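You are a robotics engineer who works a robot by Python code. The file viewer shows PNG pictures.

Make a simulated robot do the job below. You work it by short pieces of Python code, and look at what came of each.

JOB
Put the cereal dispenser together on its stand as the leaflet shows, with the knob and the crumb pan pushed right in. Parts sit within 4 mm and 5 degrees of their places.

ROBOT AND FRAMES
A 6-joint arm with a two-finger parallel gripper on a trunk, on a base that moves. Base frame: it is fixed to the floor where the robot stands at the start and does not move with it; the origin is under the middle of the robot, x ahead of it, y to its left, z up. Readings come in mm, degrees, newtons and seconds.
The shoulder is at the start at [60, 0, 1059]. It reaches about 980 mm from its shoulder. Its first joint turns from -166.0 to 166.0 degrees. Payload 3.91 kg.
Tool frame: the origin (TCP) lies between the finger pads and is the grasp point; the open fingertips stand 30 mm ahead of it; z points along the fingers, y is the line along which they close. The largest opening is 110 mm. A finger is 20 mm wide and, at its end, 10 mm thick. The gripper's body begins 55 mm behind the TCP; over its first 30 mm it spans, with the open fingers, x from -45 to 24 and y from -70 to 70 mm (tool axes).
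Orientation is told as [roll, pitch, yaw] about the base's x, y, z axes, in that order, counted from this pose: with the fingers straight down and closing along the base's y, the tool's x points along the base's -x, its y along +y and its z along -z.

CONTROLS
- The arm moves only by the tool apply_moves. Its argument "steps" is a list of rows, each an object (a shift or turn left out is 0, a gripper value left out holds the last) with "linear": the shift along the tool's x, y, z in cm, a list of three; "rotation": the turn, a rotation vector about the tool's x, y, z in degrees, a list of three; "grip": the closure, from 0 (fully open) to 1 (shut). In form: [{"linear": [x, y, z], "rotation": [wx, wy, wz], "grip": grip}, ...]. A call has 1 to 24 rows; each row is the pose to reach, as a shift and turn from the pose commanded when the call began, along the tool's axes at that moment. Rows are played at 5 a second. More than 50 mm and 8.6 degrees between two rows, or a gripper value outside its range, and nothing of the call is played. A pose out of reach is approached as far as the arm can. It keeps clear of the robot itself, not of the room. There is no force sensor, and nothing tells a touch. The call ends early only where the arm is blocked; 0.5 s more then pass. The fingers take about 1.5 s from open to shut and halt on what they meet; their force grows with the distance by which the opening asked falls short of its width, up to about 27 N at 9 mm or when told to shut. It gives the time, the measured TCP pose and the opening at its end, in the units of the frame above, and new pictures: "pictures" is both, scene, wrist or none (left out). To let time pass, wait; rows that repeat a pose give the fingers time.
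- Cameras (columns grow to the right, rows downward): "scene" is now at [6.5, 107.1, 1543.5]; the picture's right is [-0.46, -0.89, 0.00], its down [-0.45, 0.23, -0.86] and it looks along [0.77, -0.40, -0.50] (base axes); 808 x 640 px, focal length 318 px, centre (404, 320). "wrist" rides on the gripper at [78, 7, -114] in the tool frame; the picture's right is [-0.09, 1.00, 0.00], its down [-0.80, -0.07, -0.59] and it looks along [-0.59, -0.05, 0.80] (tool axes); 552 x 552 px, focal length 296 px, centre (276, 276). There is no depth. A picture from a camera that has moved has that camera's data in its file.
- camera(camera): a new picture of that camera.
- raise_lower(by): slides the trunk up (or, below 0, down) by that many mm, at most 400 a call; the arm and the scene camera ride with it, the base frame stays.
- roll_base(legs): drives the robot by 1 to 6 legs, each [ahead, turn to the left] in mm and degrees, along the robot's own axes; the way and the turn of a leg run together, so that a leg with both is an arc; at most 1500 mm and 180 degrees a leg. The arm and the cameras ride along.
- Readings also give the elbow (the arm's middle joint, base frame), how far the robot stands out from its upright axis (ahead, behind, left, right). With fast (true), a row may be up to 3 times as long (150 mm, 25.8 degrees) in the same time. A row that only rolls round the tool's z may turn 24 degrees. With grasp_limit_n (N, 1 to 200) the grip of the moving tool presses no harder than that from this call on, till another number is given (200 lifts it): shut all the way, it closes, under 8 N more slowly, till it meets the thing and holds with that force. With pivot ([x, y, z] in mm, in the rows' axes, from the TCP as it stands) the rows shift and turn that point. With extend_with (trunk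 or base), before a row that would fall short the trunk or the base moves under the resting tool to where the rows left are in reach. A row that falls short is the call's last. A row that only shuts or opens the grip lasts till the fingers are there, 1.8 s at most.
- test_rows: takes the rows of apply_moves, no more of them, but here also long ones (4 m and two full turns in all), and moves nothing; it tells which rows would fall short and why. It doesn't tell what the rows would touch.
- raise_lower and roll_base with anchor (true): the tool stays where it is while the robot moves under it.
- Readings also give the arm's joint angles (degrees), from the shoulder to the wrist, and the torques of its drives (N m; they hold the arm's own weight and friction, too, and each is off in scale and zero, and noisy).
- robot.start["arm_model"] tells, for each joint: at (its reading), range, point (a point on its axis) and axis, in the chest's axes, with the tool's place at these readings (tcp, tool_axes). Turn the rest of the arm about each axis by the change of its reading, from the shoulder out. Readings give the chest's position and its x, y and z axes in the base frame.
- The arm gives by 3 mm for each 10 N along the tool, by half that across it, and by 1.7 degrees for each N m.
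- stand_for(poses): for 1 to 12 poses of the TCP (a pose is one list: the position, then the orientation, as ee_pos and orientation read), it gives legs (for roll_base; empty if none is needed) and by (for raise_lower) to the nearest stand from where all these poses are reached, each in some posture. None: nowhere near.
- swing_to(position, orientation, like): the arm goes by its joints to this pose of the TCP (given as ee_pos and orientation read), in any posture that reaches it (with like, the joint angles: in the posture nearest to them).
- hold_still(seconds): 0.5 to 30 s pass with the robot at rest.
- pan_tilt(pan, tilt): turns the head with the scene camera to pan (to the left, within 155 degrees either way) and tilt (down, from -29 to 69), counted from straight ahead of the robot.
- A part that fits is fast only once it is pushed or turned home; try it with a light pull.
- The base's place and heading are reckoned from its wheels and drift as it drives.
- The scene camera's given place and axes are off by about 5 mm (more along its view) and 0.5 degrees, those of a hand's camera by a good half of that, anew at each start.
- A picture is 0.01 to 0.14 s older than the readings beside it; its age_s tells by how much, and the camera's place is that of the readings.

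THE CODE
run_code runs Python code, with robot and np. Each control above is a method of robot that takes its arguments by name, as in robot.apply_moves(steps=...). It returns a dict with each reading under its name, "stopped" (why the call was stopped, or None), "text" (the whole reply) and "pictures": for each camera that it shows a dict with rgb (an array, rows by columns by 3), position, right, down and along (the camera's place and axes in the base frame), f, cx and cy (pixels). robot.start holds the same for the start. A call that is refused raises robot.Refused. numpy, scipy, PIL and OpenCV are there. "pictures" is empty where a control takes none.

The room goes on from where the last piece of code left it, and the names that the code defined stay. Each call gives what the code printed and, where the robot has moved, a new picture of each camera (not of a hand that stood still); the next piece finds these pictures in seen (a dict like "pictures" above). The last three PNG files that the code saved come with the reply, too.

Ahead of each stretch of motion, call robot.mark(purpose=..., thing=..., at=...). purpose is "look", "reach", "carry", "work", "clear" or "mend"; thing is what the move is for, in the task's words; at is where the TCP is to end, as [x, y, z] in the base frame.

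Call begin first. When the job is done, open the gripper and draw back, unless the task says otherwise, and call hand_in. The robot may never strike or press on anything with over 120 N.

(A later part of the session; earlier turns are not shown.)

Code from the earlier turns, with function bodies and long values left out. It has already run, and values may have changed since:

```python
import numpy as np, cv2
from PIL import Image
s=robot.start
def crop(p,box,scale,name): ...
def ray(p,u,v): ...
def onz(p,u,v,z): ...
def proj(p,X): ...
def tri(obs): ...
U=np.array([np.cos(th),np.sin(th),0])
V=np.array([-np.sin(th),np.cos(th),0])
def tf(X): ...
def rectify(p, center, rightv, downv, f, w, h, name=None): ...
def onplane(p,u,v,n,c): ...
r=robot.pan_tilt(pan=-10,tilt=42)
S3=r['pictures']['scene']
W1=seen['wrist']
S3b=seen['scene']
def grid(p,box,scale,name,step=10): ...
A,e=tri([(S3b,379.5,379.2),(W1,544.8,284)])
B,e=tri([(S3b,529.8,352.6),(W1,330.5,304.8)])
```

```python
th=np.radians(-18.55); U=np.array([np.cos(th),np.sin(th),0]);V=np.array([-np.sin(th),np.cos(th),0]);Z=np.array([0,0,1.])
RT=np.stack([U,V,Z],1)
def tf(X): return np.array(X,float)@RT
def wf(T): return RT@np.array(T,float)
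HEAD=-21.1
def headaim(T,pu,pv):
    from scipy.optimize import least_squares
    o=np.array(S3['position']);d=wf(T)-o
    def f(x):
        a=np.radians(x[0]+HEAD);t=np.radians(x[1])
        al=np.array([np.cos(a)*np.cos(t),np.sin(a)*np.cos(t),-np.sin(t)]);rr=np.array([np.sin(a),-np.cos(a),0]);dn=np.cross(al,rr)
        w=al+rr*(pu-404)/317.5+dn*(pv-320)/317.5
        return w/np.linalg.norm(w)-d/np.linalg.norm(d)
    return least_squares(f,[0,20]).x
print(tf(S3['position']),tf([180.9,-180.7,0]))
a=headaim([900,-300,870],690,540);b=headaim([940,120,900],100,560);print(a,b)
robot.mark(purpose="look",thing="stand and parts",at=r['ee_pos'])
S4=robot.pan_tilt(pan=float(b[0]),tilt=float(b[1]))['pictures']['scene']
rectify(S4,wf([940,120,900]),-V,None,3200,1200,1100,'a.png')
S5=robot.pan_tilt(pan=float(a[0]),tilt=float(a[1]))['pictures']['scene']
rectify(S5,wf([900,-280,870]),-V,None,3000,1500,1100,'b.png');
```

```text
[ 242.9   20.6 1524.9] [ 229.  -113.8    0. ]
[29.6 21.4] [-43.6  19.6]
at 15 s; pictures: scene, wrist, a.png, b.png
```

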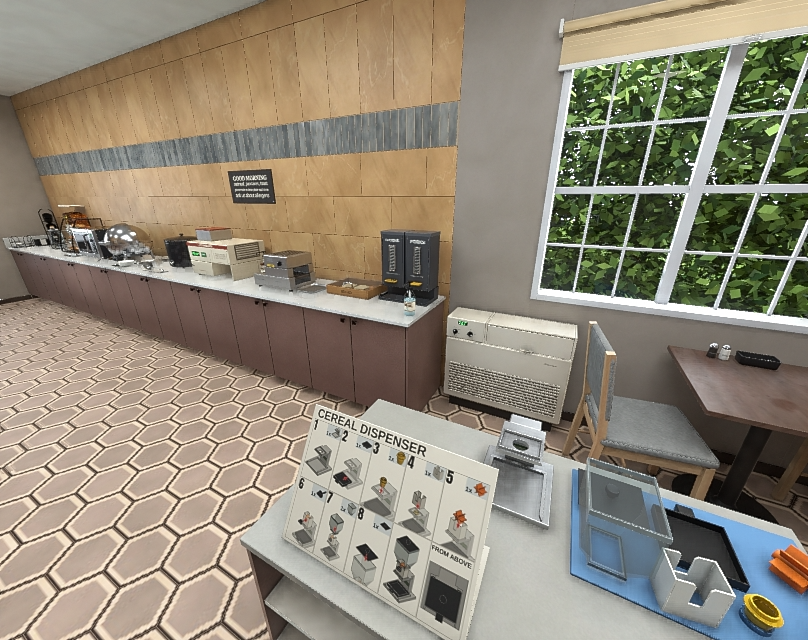

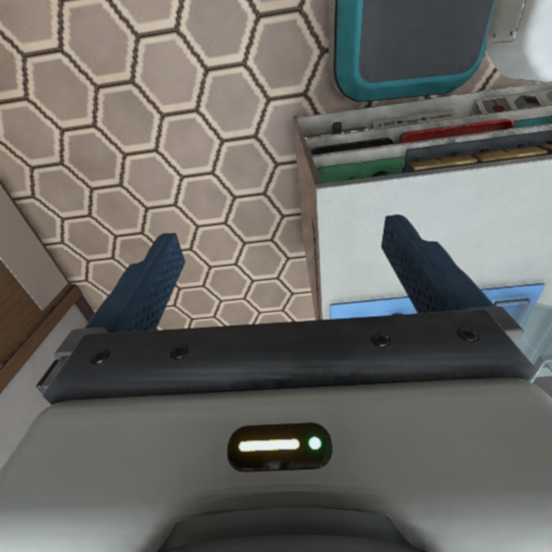

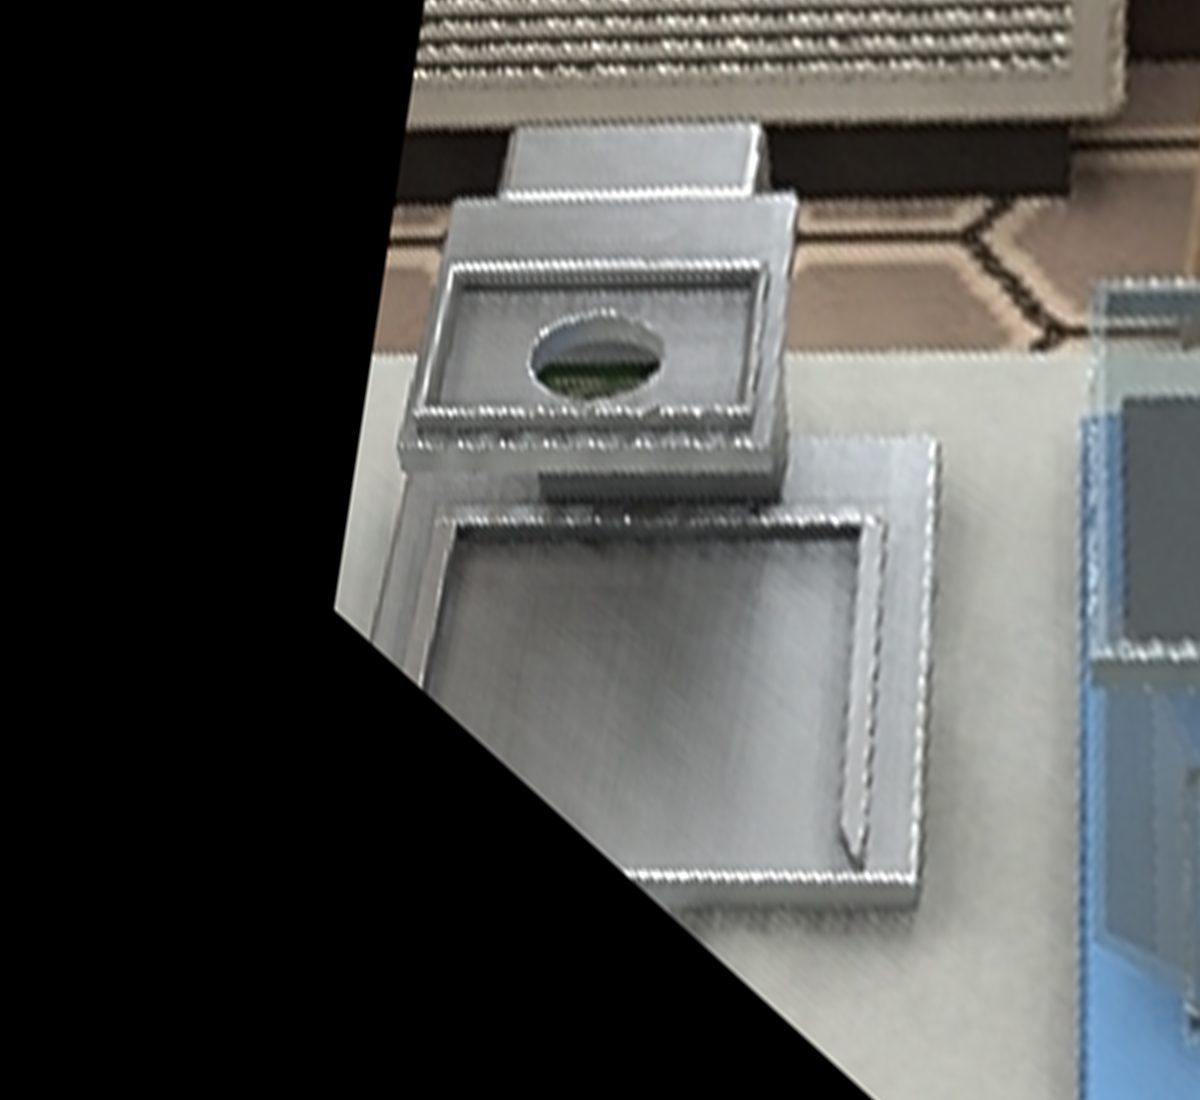

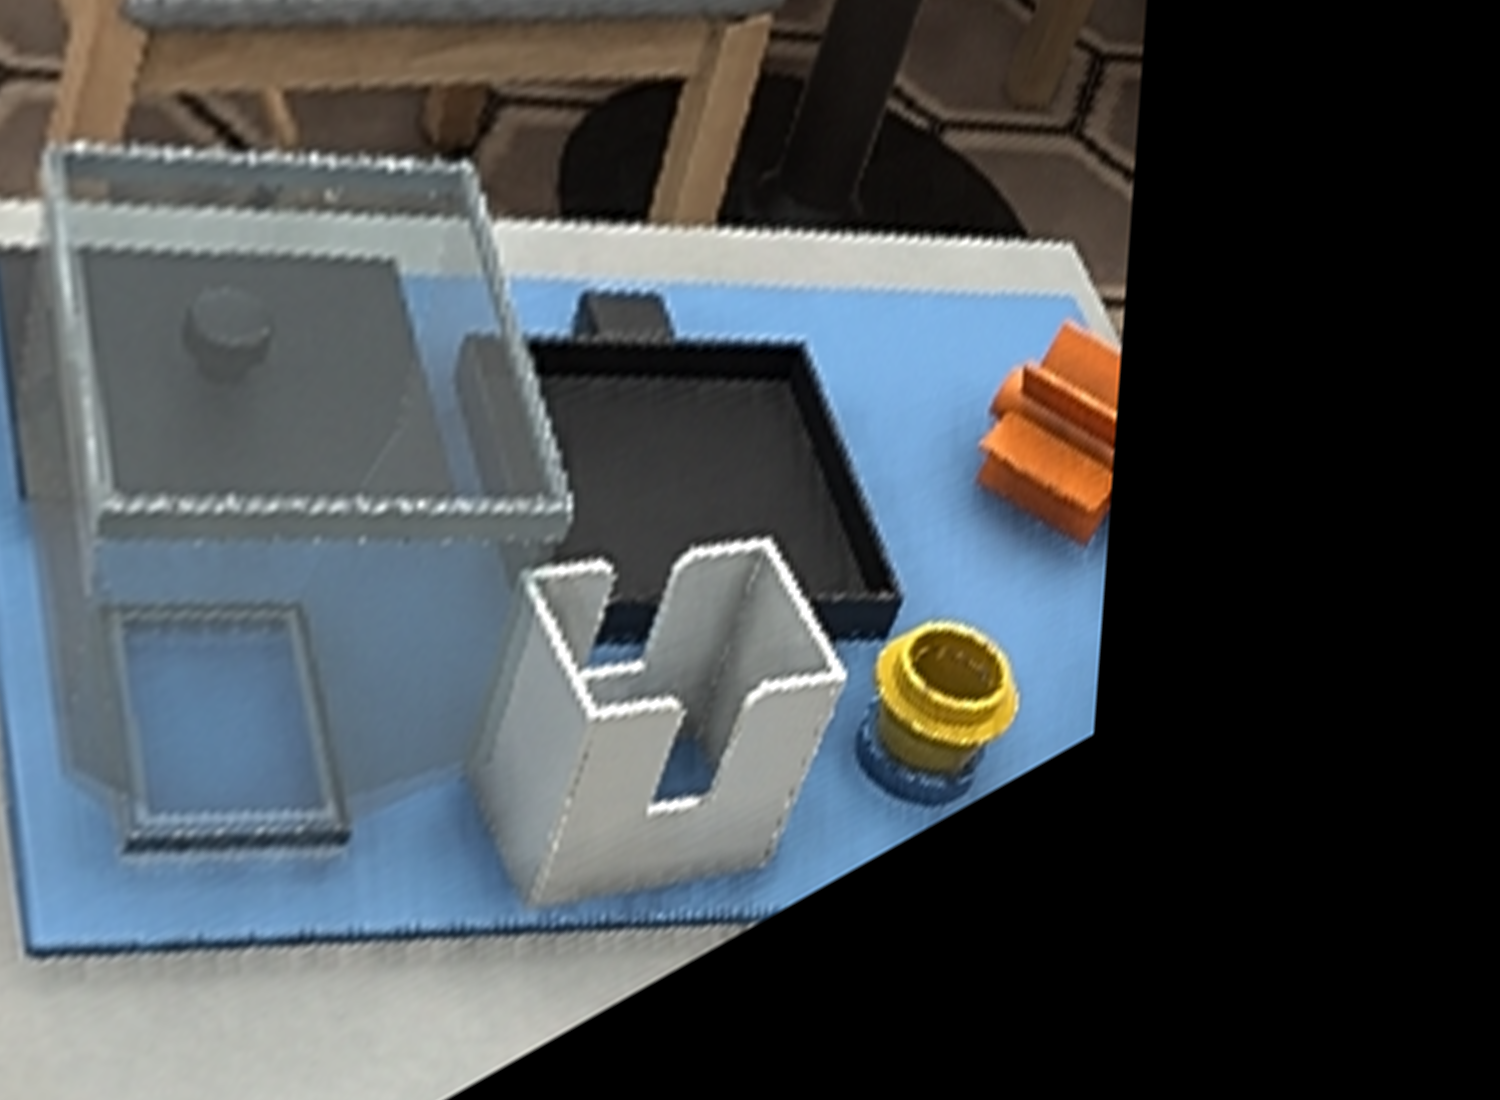

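```python
a=headaim([630,335,970],600,480);print(a)
S6=robot.pan_tilt(pan=float(a[0]),tilt=float(a[1]))['pictures']['scene']
def planeview(p,O,ex,ey,w,h,sc,name=None):
    uu,vv=np.meshgrid((np.arange(int(w*sc))+.5)/sc,(np.arange(int(h*sc))+.5)/sc)
    X=np.array(O,float)+uu[...,None]*np.array(ex,float)+vv[...,None]*np.array(ey,float)
    q=proj(p,X.reshape(-1,3)).reshape(uu.shape+(2,))-.5
    im=cv2.remap(p['rgb'],q[...,0].astype(np.float32),q[...,1].astype(np.float32),cv2.INTER_CUBIC)
    if name: Image.fromarray(im).save(name)
    return im
ey=wf([-155,0,-265]);ey/=np.linalg.norm(ey)
planeview(S6,wf([712,570,1108]),-V,ey,470,330,3.4,'a.png')
a=headaim([880,-380,870],700,530);print(a)
S7=robot.pan_tilt(pan=float(a[0]),tilt=float(a[1]))['pictures']['scene']
rectify(S7,wf([880,-380,870]),-V,None,4000,1200,1100,'b.png');
```

```text
[87.9 31.4]
[24.8 22.8]
at 19 s; pictures: scene, wrist, a.png, b.png
```

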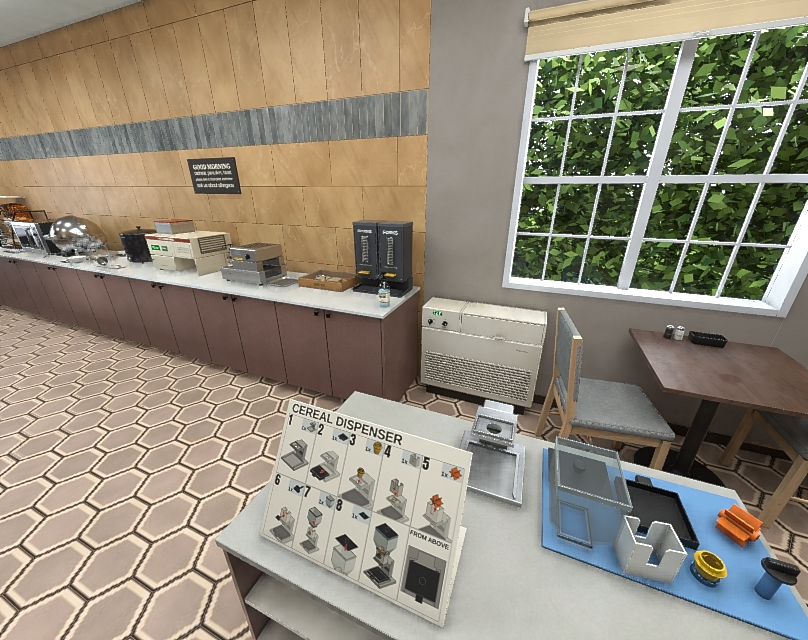

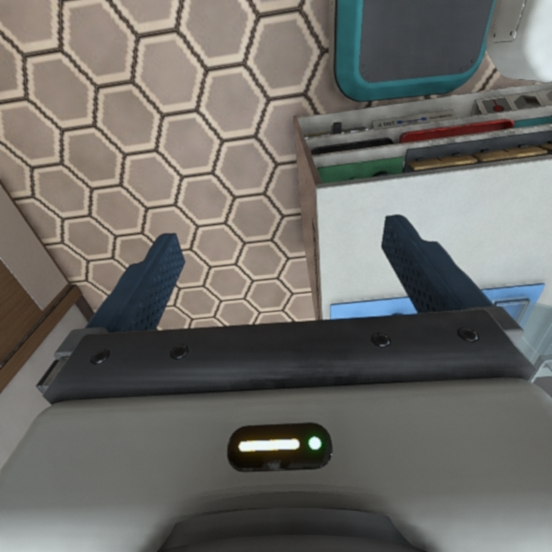

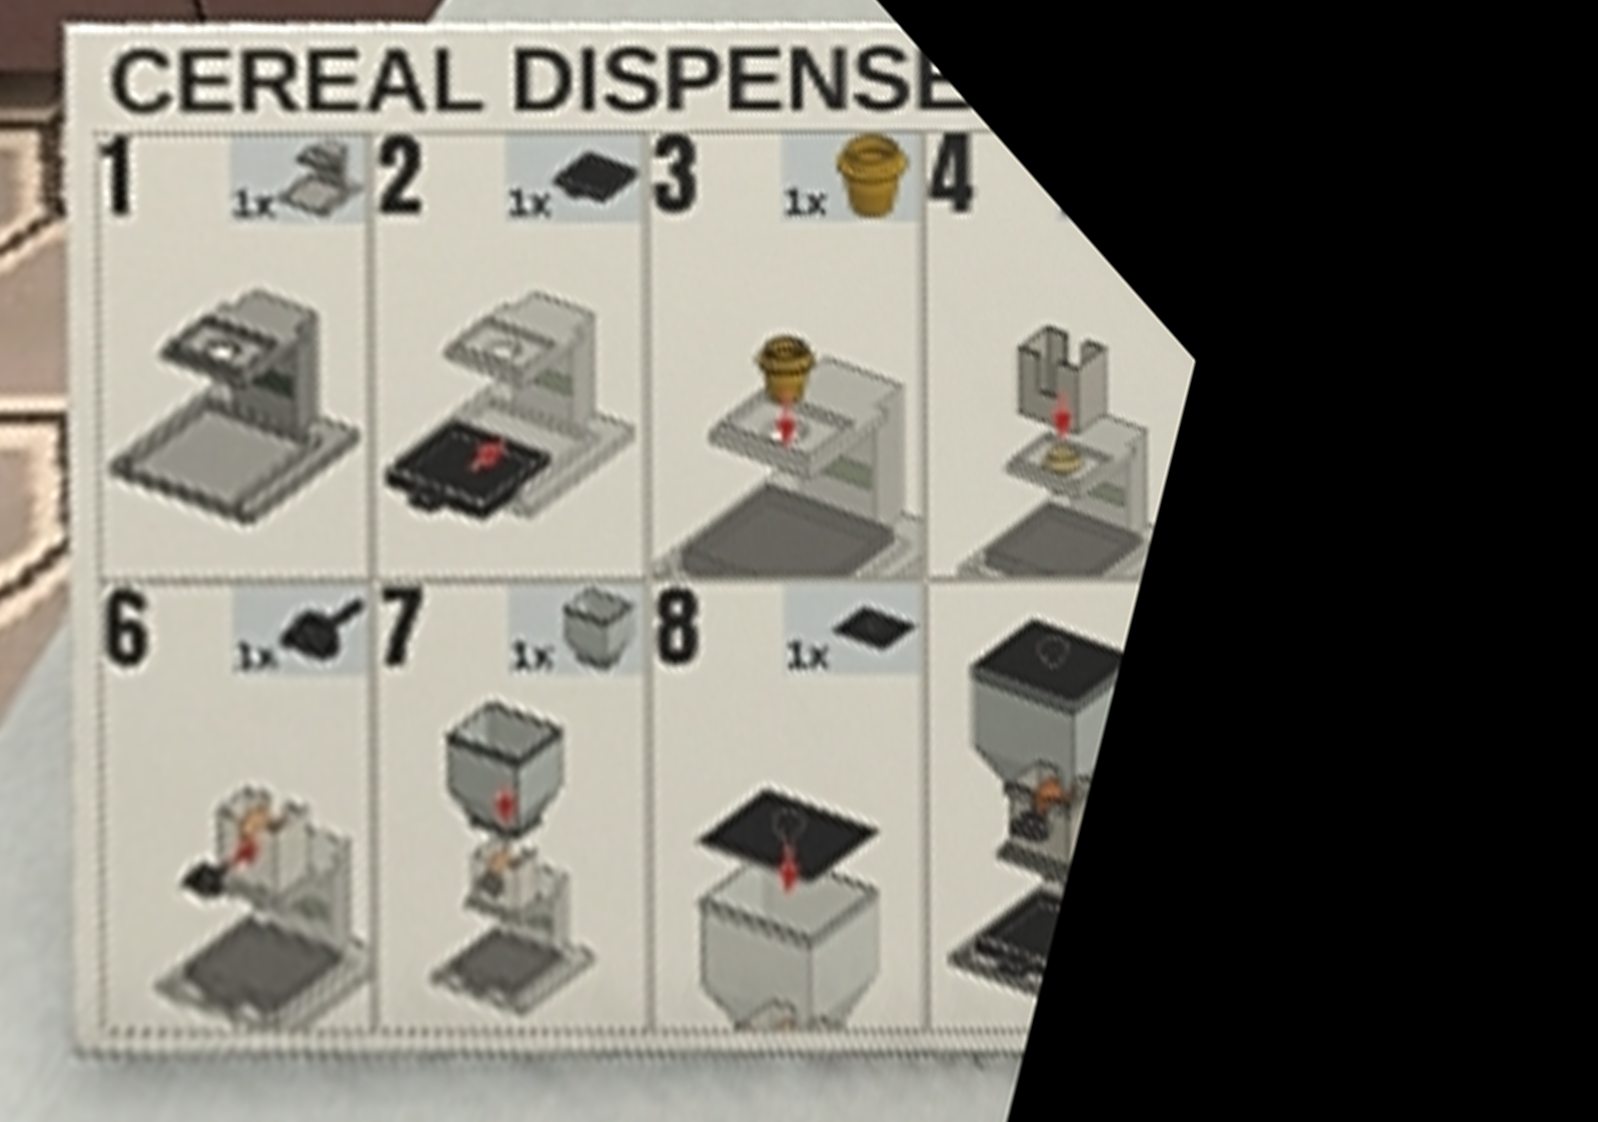

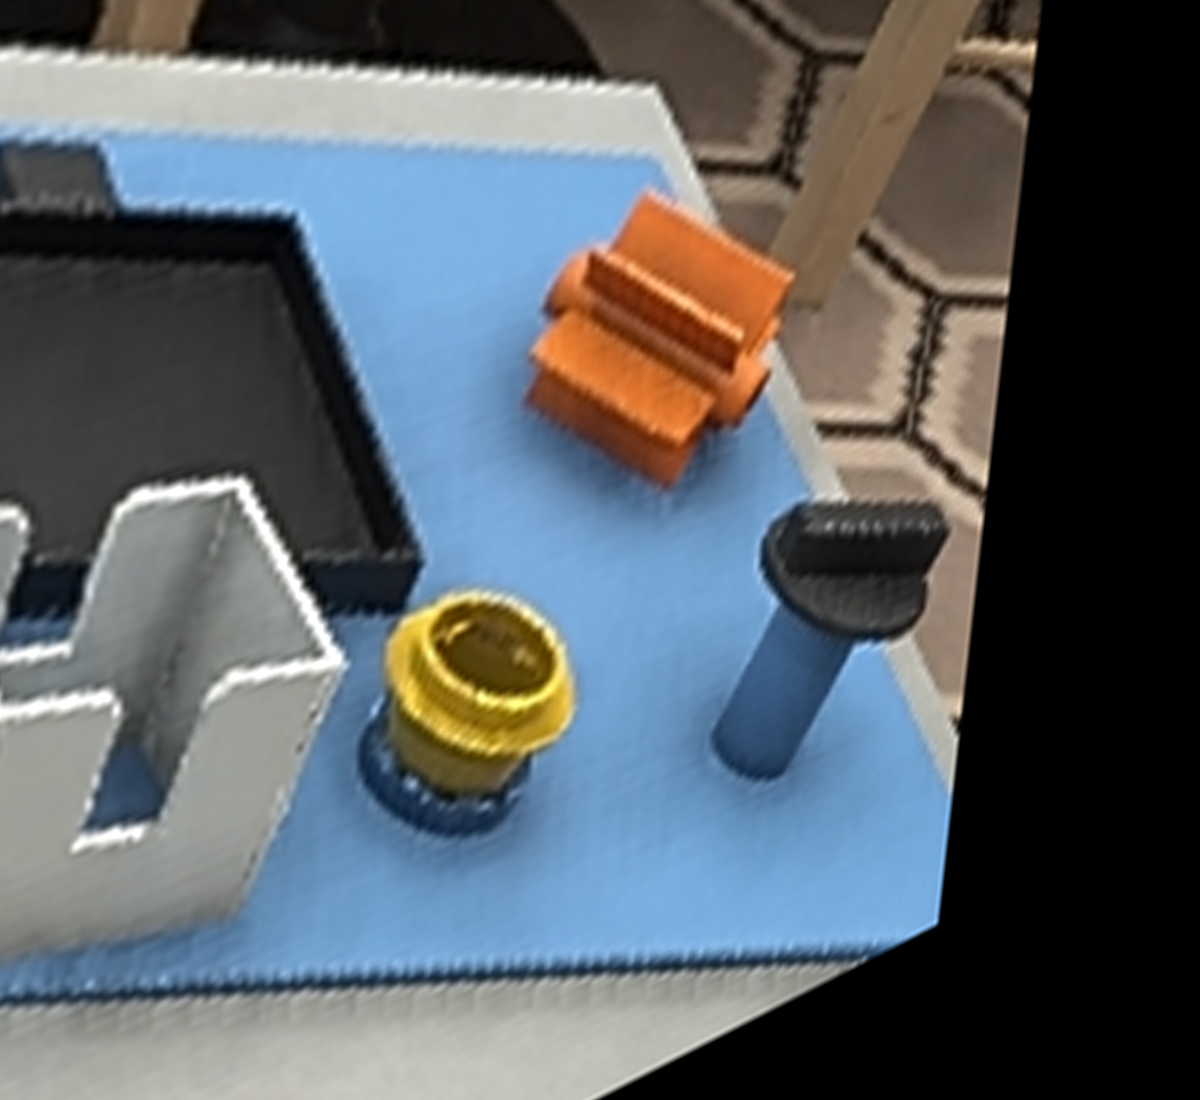

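```python
a=headaim([620,225,950],690,520);print(a)
b=headaim([620,260,950],120,520);print(b)
S8=robot.pan_tilt(pan=float(b[0]),tilt=float(b[1]))['pictures']['scene']
planeview(S8,wf([712,400,1108]),-V,ey,300,330,4.4,'a.png');
```

```text
[121.   57.8]
[-44.7  49.8]
at 20 s; pictures: scene, wrist, a.png
```

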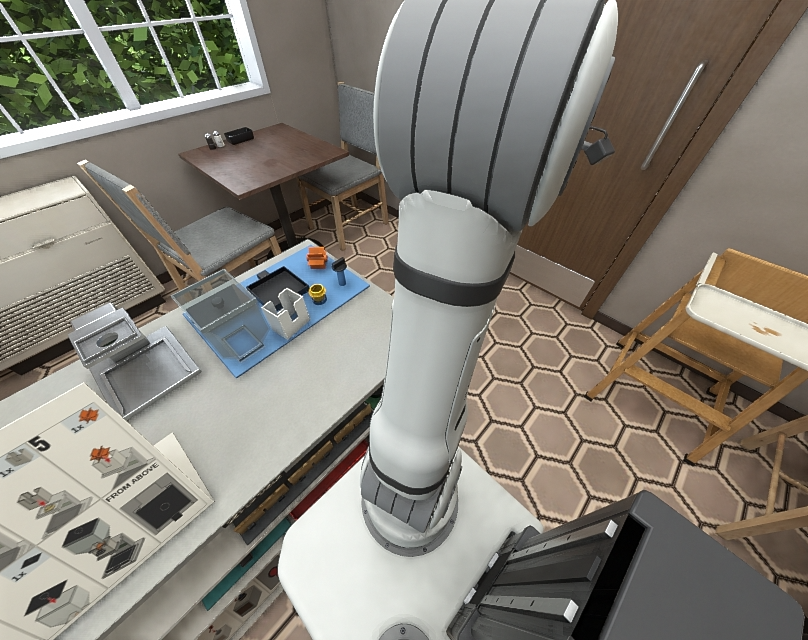

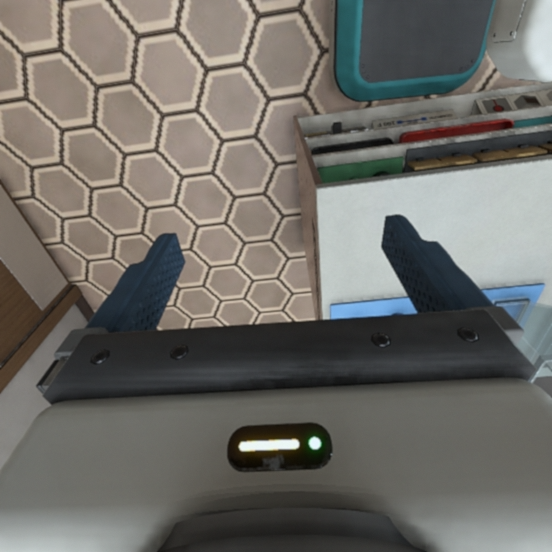

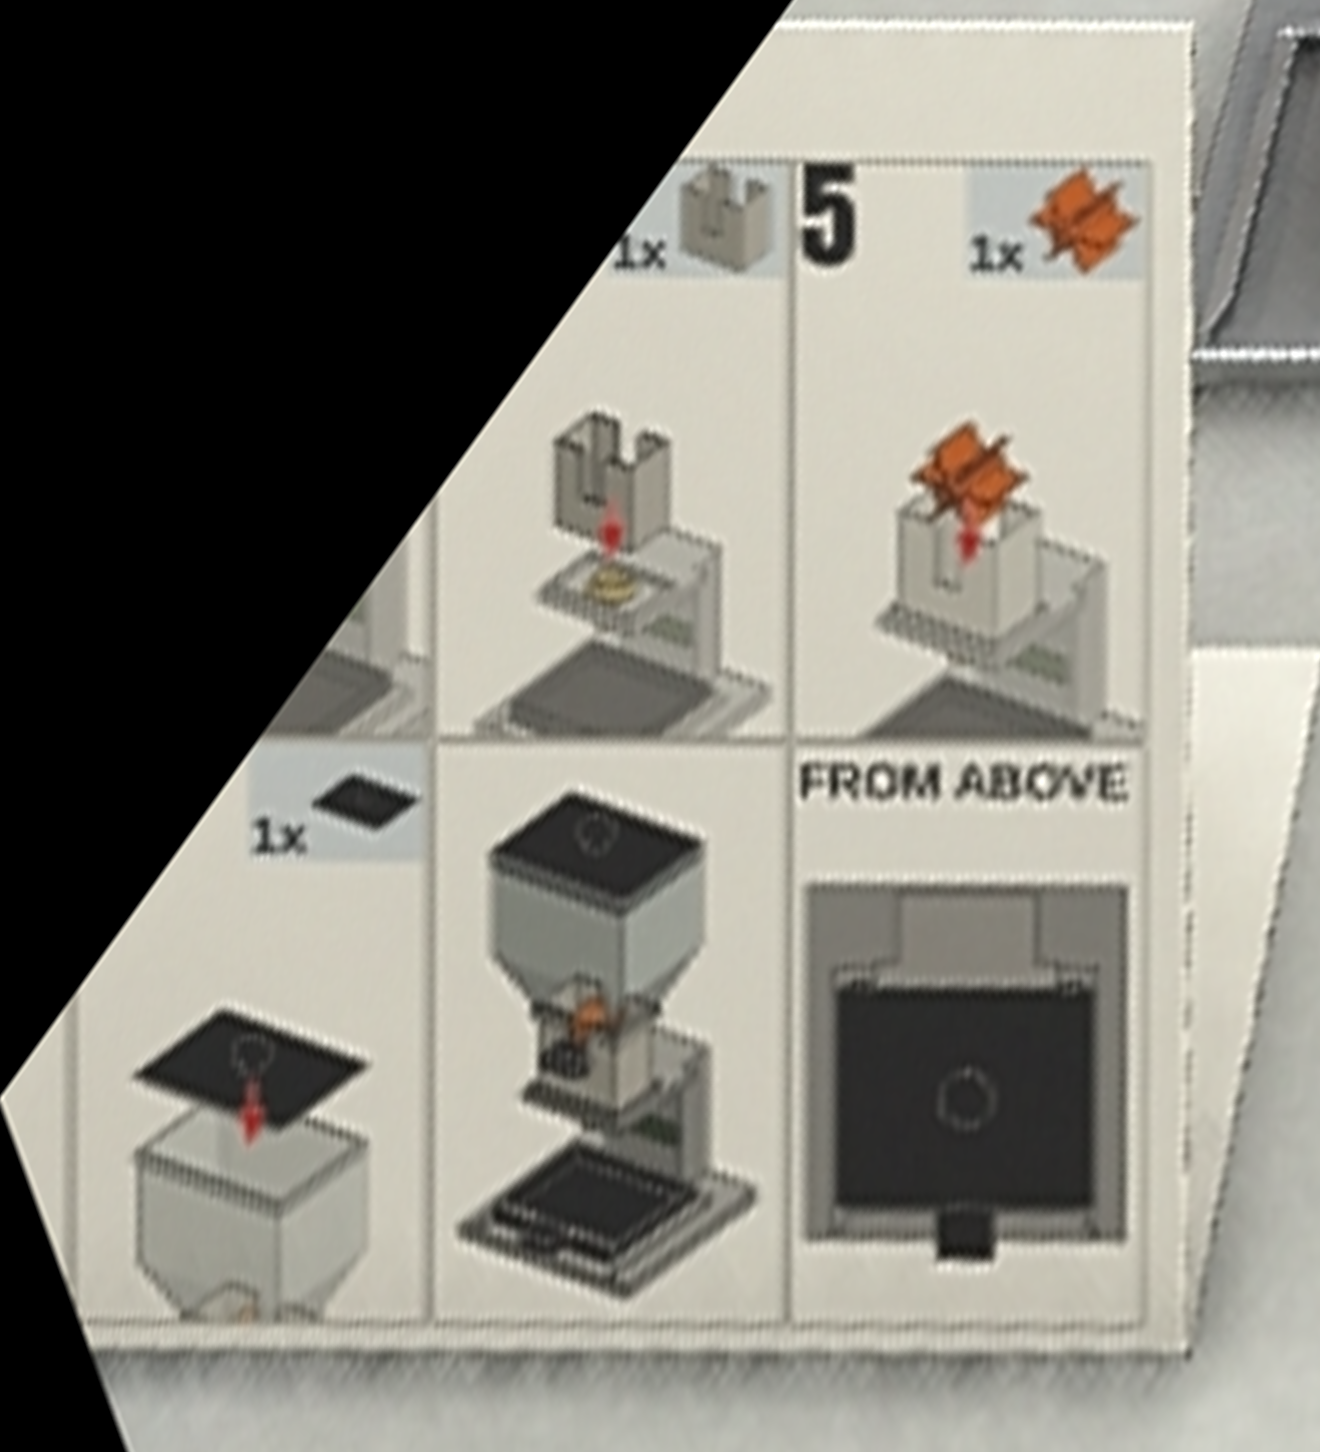

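```python
R4=rectify(S4,wf([940,120,900]),-V,None,3200,1200,1100)
R5=rectify(S5,wf([900,-280,870]),-V,None,3000,1500,1100)
R7=rectify(S7,wf([880,-380,870]),-V,None,4000,1200,1100)
def Tz(p,u,v,z): return tf(onz(p,u,v,z))
def height(p,u,v,T):
    o,d=ray(p,u,v);X=wf(T);t=((X-o)[:2]@d[:2])/(d[:2]@d[:2]);return tf(o+t*d)
zm=843
for n,b,t in [('FL',(530,905),(592,715)),('FR',(765,865),(843,678)),('BL',(468,770),(528,572))]:
    B=Tz(R5,*b,zm);print('hou',n,B,height(R5,*t,B))
print([Tz(R5,*q,920) for q in [(592,715),(843,678),(768,541),(528,572)]])
print('collar',[Tz(R5,*q,zm) for q in [(125,853),(350,842),(300,618),(100,620)]])
for z in (950,960,970,980):
    c=np.array([Tz(R5,*q,z) for q in [(98,503),(573,500),(472,163),(48,148)]]);print('hoptop',z,c[:,:2].tolist() and c[:,:2].ravel(),c.mean(0))
print('pan',Tz(R5,890,637,zm),height(R5,900,597,Tz(R5,890,637,zm)),[Tz(R5,*q,858) for q in [(900,597),(806,342),(465,335),(675,340),(665,295),(585,293)]])
print('lid',[Tz(R5,*q,850) for q in [(22,495),(0,245),(395,258),(450,490)]],Tz(R5,228,318,875))
print('spout',Tz(R7,445,770,zm+3),'knob',Tz(R7,755,748,zm),height(R7,845,575,Tz(R7,755,748,zm)),height(R7,870,515,Tz(R7,755,748,zm)))
print('spout h',height(R7,495,648,Tz(R7,445,770,zm+3)))
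print('wheel',Tz(R7,527,400,zm),Tz(R7,668,488,zm))
print('stand',Tz(R4,918,908,840),height(R4,918,878,Tz(R4,918,908,840)),[Tz(R4,*q,852) for q in [(918,878),(630,874),(938,438),(405,478)]])
for z in (950,960,970,980): print(z,[Tz(R4,*q,z) for q in [(512,127),(762,122),(400,445),(772,448),(597,357)]])
```

```text
hou FL [ 775.3 -182.4  843. ] [ 775.6 -181.6  931.9]
hou FR [ 787.  -262.8  843. ] [ 787.1 -262.6  933. ]
hou BL [ 829.3 -173.1  843. ] [ 829.3 -173.   934.7]
[array([ 785.8, -186.7,  920. ]), array([ 798.5, -269.8,  920. ]), array([ 856.3, -260.8,  920. ]), array([ 843.1, -179. ,  920. ])]
collar [array([801., -62., 843.]), array([ 802.1, -130.5,  843. ]), array([ 895.1, -129. ,  843. ]), array([894.9, -64.5, 843. ])]
hoptop 950 [ 842.   -46.6  844.4 -186.8 1001.  -185.8  998.5  -47.4] [ 921.5 -116.6  950. ]
hoptop 960 [ 832.2  -44.4  834.5 -182.3  988.6 -181.4  986.1  -45.3] [ 910.3 -113.4  960. ]
hoptop 970 [ 822.3  -42.3  824.6 -177.9  976.1 -177.   973.7  -43.1] [ 899.2 -110.1  970. ]
hoptop 980 [ 812.5  -40.2  814.8 -173.5  963.7 -172.6  961.3  -41. ] [ 888.1 -106.8  980. ]
pan [ 883.9 -335.4  843. ] [ 885.1 -333.5  862.2] [array([ 889., -336.,  858.]), array([1018.9, -337.1,  858. ]), array([1017.8, -205.1,  858. ]), array([1018.1, -284.9,  858. ]), array([1043., -287.,  858.]), array([1042.6, -255.6,  858. ])]
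lid [array([943.7, -43.8, 850. ]), array([1067.3,  -47.1,  850. ]), array([1067.9, -189.5,  850. ]), array([ 947.5, -187.9,  850. ])] [1004.5 -115.7  875. ]
spout [ 827.4 -328.1  846. ] knob [ 834.5 -419.7  843. ] [ 834.9 -419.2  909.6] [ 836.  -417.9  930.5]
spout h [ 828.2 -326.9  891.1]
wheel [ 961.7 -394.2  843. ] [ 928.3 -426.6  843. ]
stand [849.3  21.1 840. ] [849.3  20.6 853.3] [array([850.4,  20.7, 852. ]), array([850.3, 105.8, 852. ]), array([1047.6,   21.8,  852. ]), array([1028.1,  202.5,  852. ])]
950 [array([1094.2,  162. ,  950. ]), array([1094.1,   78.1,  950. ]), array([932. , 174.2, 950. ]), array([929.9,  62.7, 950. ]), array([972.5, 119.4, 950. ])]
960 [array([1079.9,  158.9,  960. ]), array([1079.9,   76.3,  960. ]), array([920.5, 170.8, 960. ]), array([918.3,  61.2, 960. ]), array([960.3, 116.9, 960. ])]
970 [array([1065.7,  155.7,  970. ]), array([1065.7,   74.5,  970. ]), array([908.9, 167.5, 970. ]), array([906.8,  59.7, 970. ]), array([948.1, 114.5, 970. ])]
980 [array([1051.5,  152.6,  980. ]), array([1051.4,   72.8,  980. ]), array([897.4, 164.1, 980. ]), array([895.3,  58.2, 980. ]), array([935.9, 112. , 980. ])]
at 20 s; pictures: none, as the robot has not moved
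```

```python
from scipy.spatial.transform import Rotation as Rot, Slerp
from scipy.optimize import least_squares
from scipy.interpolate import PchipInterpolator, CubicSpline
R0=np.diag([-1.,1,-1])
def Rz(a): return Rot.from_euler('z',a,degrees=True).as_matrix()
def Ry(a): return Rot.from_euler('y',a,degrees=True).as_matrix()
def Rx(a): return Rot.from_euler('x',a,degrees=True).as_matrix()
def poseT(r):
    return tf(r['ee_pos']), RT.T@Rot.from_euler('xyz',r['orientation'],degrees=True).as_matrix()@R0
def ori(yaw,lean=0,side=0):
    # lean>0: fingers point ahead (away from the camera side), body leans to camera side
    return Rz(yaw)@Ry(-lean)@Rx(side)@R0
def ang(R):
    a=Rot.from_matrix(R@R0.T).as_euler('ZYX',degrees=True);return np.array([a[0],-a[1],a[2]])
def toread(P,R):
    return list(map(float,wf(P))),list(map(float,Rot.from_matrix(RT@R@R0.T).as_euler('xyz',degrees=True)))
AM=s['arm_model']
def fk(q):
    Rr=np.eye(3);t=np.zeros(3);pts=[]
    for i in range(7):
        a=np.array(AM['axis'][i],float);p=np.array(AM['point'][i],float)
        pts.append(Rr@p+t)
        if np.linalg.norm(a)<.5: continue
        Ri=Rot.from_rotvec(a/np.linalg.norm(a)*np.radians(q[i]-AM['at'][i])).as_matrix()
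        t=t+Rr@(p-Ri@p);Rr=Rr@Ri
    return Rr@np.array(AM['tcp'])+t,Rr@np.array(AM['tool_axes']).T,np.array(pts)
def chest(r): return tf(r['chest position']),RT.T@np.array(r['chest axes']).T
def ik(P,R,q0,r,dz=0):
    c,C=chest(r);c=c+[0,0,dz];idx=[0,1,3,4,5,6];rg=np.array(AM['range'])[idx]
    def f(x):
        q=np.zeros(7);q[idx]=x;p,Rr,_=fk(q)
        return np.r_[C@p+c-P,200*Rot.from_matrix((C@Rr).T@R).as_rotvec()]
    x0=np.clip(np.array(q0,float)[idx],rg[:,0]+.01,rg[:,1]-.01)
    o=least_squares(f,x0,bounds=(rg[:,0],rg[:,1]));q=np.zeros(7);q[idx]=o.x
    return q,round(float(np.linalg.norm(o.fun)),1)
last=robot.camera(camera='wrist')
print(last.keys())
last=r
P,R=poseT(last);print(P,ang(R))
w=seen['wrist'];print(R.T@(tf(w['position'])-P),[np.round(R.T@tf(w[k]),3).tolist() for k in ('right','down','along')])
for n,P_,R_,q0 in [('pan',[1029,-270,875],ori(-180),[9,70,0,30,0,80,168]),('pan5',[1029,-270,875],ori(-180,4),[9,70,0,30,0,80,168]),('panup',[1020,-270,1000],ori(-180),[9,70,0,30,0,80,168]),('panin',[850,111,884],ori(0),[-20,50,0,70,0,60,20]),('lidp',[935,111,1290],ori(0),[-20,50,0,70,0,60,20]),('wheel',[958,-422,900],ori(-46),[20,50,0,70,0,60,20])]:
    print(n,ik(np.array(P_),R_,q0,last),ik(np.array(P_),R_,q0,last,120))
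```

```text
dict_keys(['stopped', 'text', 'taken', 'pictures'])
[ 409.  -538.6 1210.3] [-2.5 -0.2  0. ]
[  79.7    6.  -111.9] [[-0.088, 0.996, -0.001], [-0.8, -0.072, -0.595], [-0.593, -0.051, 0.804]]
pan (array([  9.3,  71.4,   0. ,  35.7,  -0. ,  72.9, 168.3]), 0.0) (array([  9.3,  82.8,   0. ,  30.7,  -0. ,  66.5, 168.3]), 0.0)
pan5 (array([  9.1,  77.9,   0. ,  22.2,  -0.8,  83.8, 168.6]), 0.0) (array([  9.1,  92.1,   0. ,  11.2,  -0.8,  80.2, 168.6]), 2.0)
panup (array([  9.4,  63.6,   0. ,  32.1,  -0. ,  84.3, 168.1]), 0.0) (array([  9.4,  68.3,   0. ,  41.2,  -0. ,  70.5, 168.1]), 0.0)
panin (array([-24.5,  45.2,   0. ,  88.2,  -0. ,  46.6,  22.1]), 0.0) (array([-24.5,  57.2,   0. ,  86.7,  -0. ,  36.1,  22.1]), 0.0)
lidp (array([-21.8,  51.5,   0. ,  11.2,  -0. , 111.8,  19.4]), 28.1) (array([-21.8,  47.4,   0. ,  37.3,  -0. ,  95.3,  19.4]), 0.0)
wheel (array([22.1, 64.1,  0. , 46.7, -0. , 69.2, 21.4]), 0.0) (array([22.1, 74. ,  0. , 45.5, -0. , 60.5, 21.4]), 0.0)
at 20 s; pictures: none, as the robot has not moved
```

```python
LOG=[];PICS={}
CMD=list(poseT(last));GRIP=0.
def gw(w): return float(np.clip(1-w/110.,0,1))
def plan(wps,v=42,w=7.5,n=None,acc=2.5,start=None):
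    P0,Rr0=start or CMD
    Ps=[np.array(P0,float)]+[np.array(p,float) for p,_ in wps];Rs=[Rr0]+[R_ for _,R_ in wps]
    d=[max(np.linalg.norm(Ps[i+1]-Ps[i])/v,np.degrees(Rot.from_matrix(Rs[i].T@Rs[i+1]).magnitude())/w,1e-3) for i in range(len(wps))]
    t=np.r_[0,np.cumsum(d)];fp=PchipInterpolator(t,np.array(Ps)) if len(wps)>1 else (lambda x:Ps[0]+np.outer(x/t[-1],Ps[1]-Ps[0]))
    sl=Slerp(t,Rot.from_matrix(np.array(Rs)))
    tt=np.linspace(0,t[-1],600);PP=fp(tt);RR=sl(tt)
    ds=np.maximum(np.linalg.norm(np.diff(PP,axis=0),axis=1)/v,np.degrees((RR[:-1].inv()*RR[1:]).magnitude())/w)+1e-9
    S=np.r_[0,np.cumsum(ds)];L=S[-1]
    if n is None: n=int(np.ceil(L+min(acc,max(L,.5))))
    a=min(acc,n/2)/n;x=np.arange(1,n+1)/n;vm=1/(1-a)
    f=np.where(x<a,vm*x*x/(2*a),np.where(x>1-a,1-vm*(1-x)**2/(2*a),vm*(x-a/2)))
    ts=np.clip(np.interp(f*L,S,tt),0,t[-1])
    return list(zip(fp(ts),sl(ts).as_matrix()))
def rows_of(path,grips=None,start=None):
    P0,Rr0=start or CMD;rows=[]
    for i,(p,R_) in enumerate(path):
        row=dict(linear=[float(x) for x in Rr0.T@(p-P0)/10],rotation=[float(x) for x in np.degrees(Rot.from_matrix(Rr0.T@R_).as_rotvec())])
        if grips is not None: row['grip']=float(grips[i])
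        rows.append(row)
    return rows
def play(path,grips=None,pics='both',name=None,**kw):
    global last,CMD,GRIP
    for i in range(0,len(path),24):
        fin=i+24>=len(path);sub=path[i:i+24]
        k=dict(kw)
        if fin and pics: k['pictures']=pics
        last=robot.apply_moves(steps=rows_of(sub,None if grips is None else grips[i:i+24]),**k)
        CMD=[np.array(sub[-1][0]),sub[-1][1]]
        if grips is not None: GRIP=grips[i:i+24][-1]
        LOG.append({a:b for a,b in last.items() if a!='pictures'})
        if last['stopped']:
            print('STOPPED',last['stopped'],last['text']);CMD=list(poseT(last));break
    P,R=poseT(last)
    print('t',last['t'],'P',P,'ang',ang(R),'err',P-CMD[0],np.degrees(Rot.from_matrix(R@CMD[1].T).as_rotvec()),'w',last['gripper_width'],'q',last['joint angles'],'tq',last['joint torques'])
    if name:
        PICS[name]=dict(last['pictures']);PICS[name]['pose']=(P,R);PICS[name]['w']=last['gripper_width'];PICS[name]['r']=LOG[-1]
    return last
def go(wps,grip=None,pics='both',name=None,v=42,w=7.5,n=None,acc=2.5,gspan=(0,1),**kw):
    path=plan(wps,v,w,n,acc);g=None
    if grip is not None:
        x=np.clip((np.arange(1,len(path)+1)/len(path)-gspan[0])/(gspan[1]-gspan[0]),0,1);g=GRIP+(grip-GRIP)*x
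    return play(path,g,pics,name,**kw)
def mark(purpose,thing,T): robot.mark(purpose=purpose,thing=thing,at=[float(x) for x in wf(T)])
def check(wps,**k):
    path=plan(wps,**k);q=last['joint angles'];out=[]
    for p,R_ in path:
        q,e=ik(p,R_,q,last);out.append(np.r_[p,q[[0,1,3,4,5,6]],e])
    print(np.array(out))
mark('reach','crumb pan',[1029,-270,876])
last=robot.pan_tilt(pan=8,tilt=42)
CMD=list(poseT(last))
go([([730,-330,1085],ori(-25))],name='A');
```

```text
t 25.1 P [ 731.4 -330.9 1084.7] ang [-25.1  -0.3   0.3] err [ 1.4 -0.9 -0.3] [ 0.4  0.1 -0.1] w 109.9 q [23.5, 16.3, 0.0, 102.0, 0.3, 61.9, -0.9] tq [0.22, -17.22, 0.52, -7.99, 0.03, -0.05, -0.01]
at 25 s; pictures: scene, wrist
```

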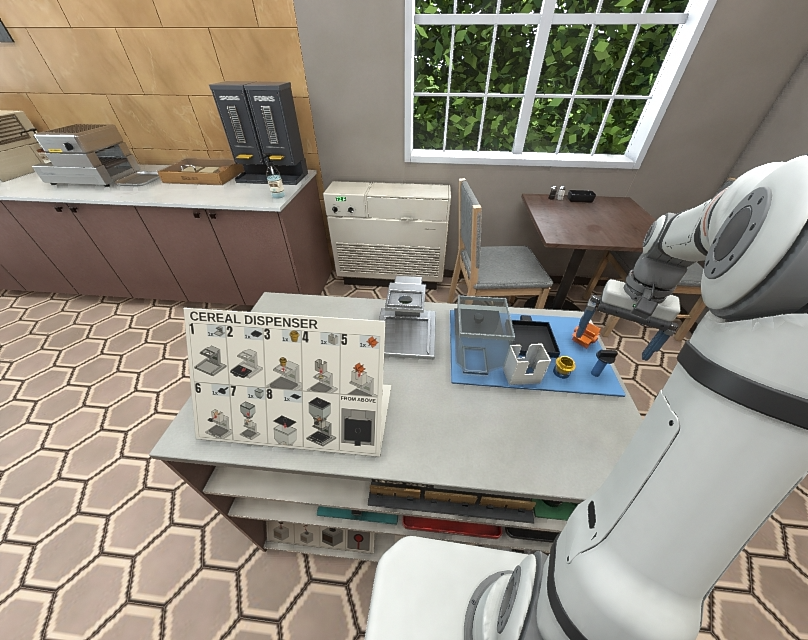

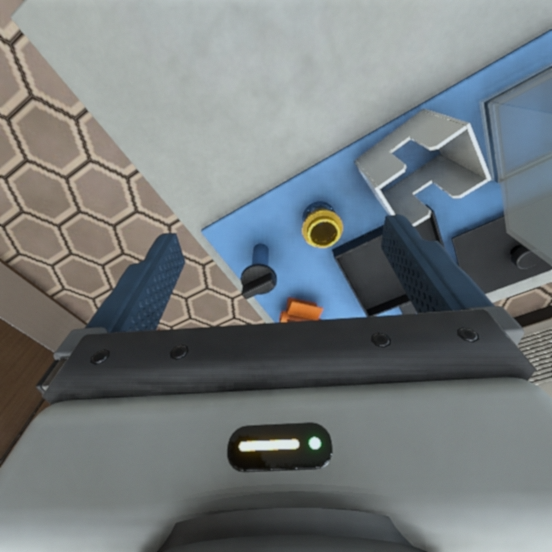

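```python
go([([900,-320,1030],ori(-100))],name='B')
for k in 'AB':
    w=PICS[k]['wrist'];P,R=PICS[k]['pose'];print(R.T@(tf(w['position'])-P),[np.round(R.T@tf(w[k]),4).tolist() for k in ('right','down','along')],w['age_s'])
grid(PICS['A']['wrist'],(180,60,552,340),4,'a.png',20)
grid(PICS['B']['wrist'],(60,0,480,340),3.5,'b.png',20)
grid(PICS['B']['scene'],(470,180,700,400),5,'c.png',20)
```

```text
t 28.1 P [ 898.6 -320.1 1028.2] ang [-100.3   -0.3    0.3] err [-1.4 -0.1 -1.8] [ 0.2 -0.3 -0.3] w 109.9 q [16.1, 40.2, 0.0, 72.3, 0.4, 67.3, 81.6] tq [0.25, -25.53, 0.37, -8.23, 0.03, -0.07, -0.01]
[  77.2    5.4 -114.6] [[-0.0899, 0.9959, -0.0002], [-0.8005, -0.0724, -0.595], [-0.5926, -0.0535, 0.8037]] 0.036
[  78.5    7.  -112.7] [[-0.0887, 0.996, 0.0023], [-0.8012, -0.07, -0.5943], [-0.5917, -0.0544, 0.8042]] 0.037
at 28 s; pictures: scene, wrist, a.png, b.png, c.png
```

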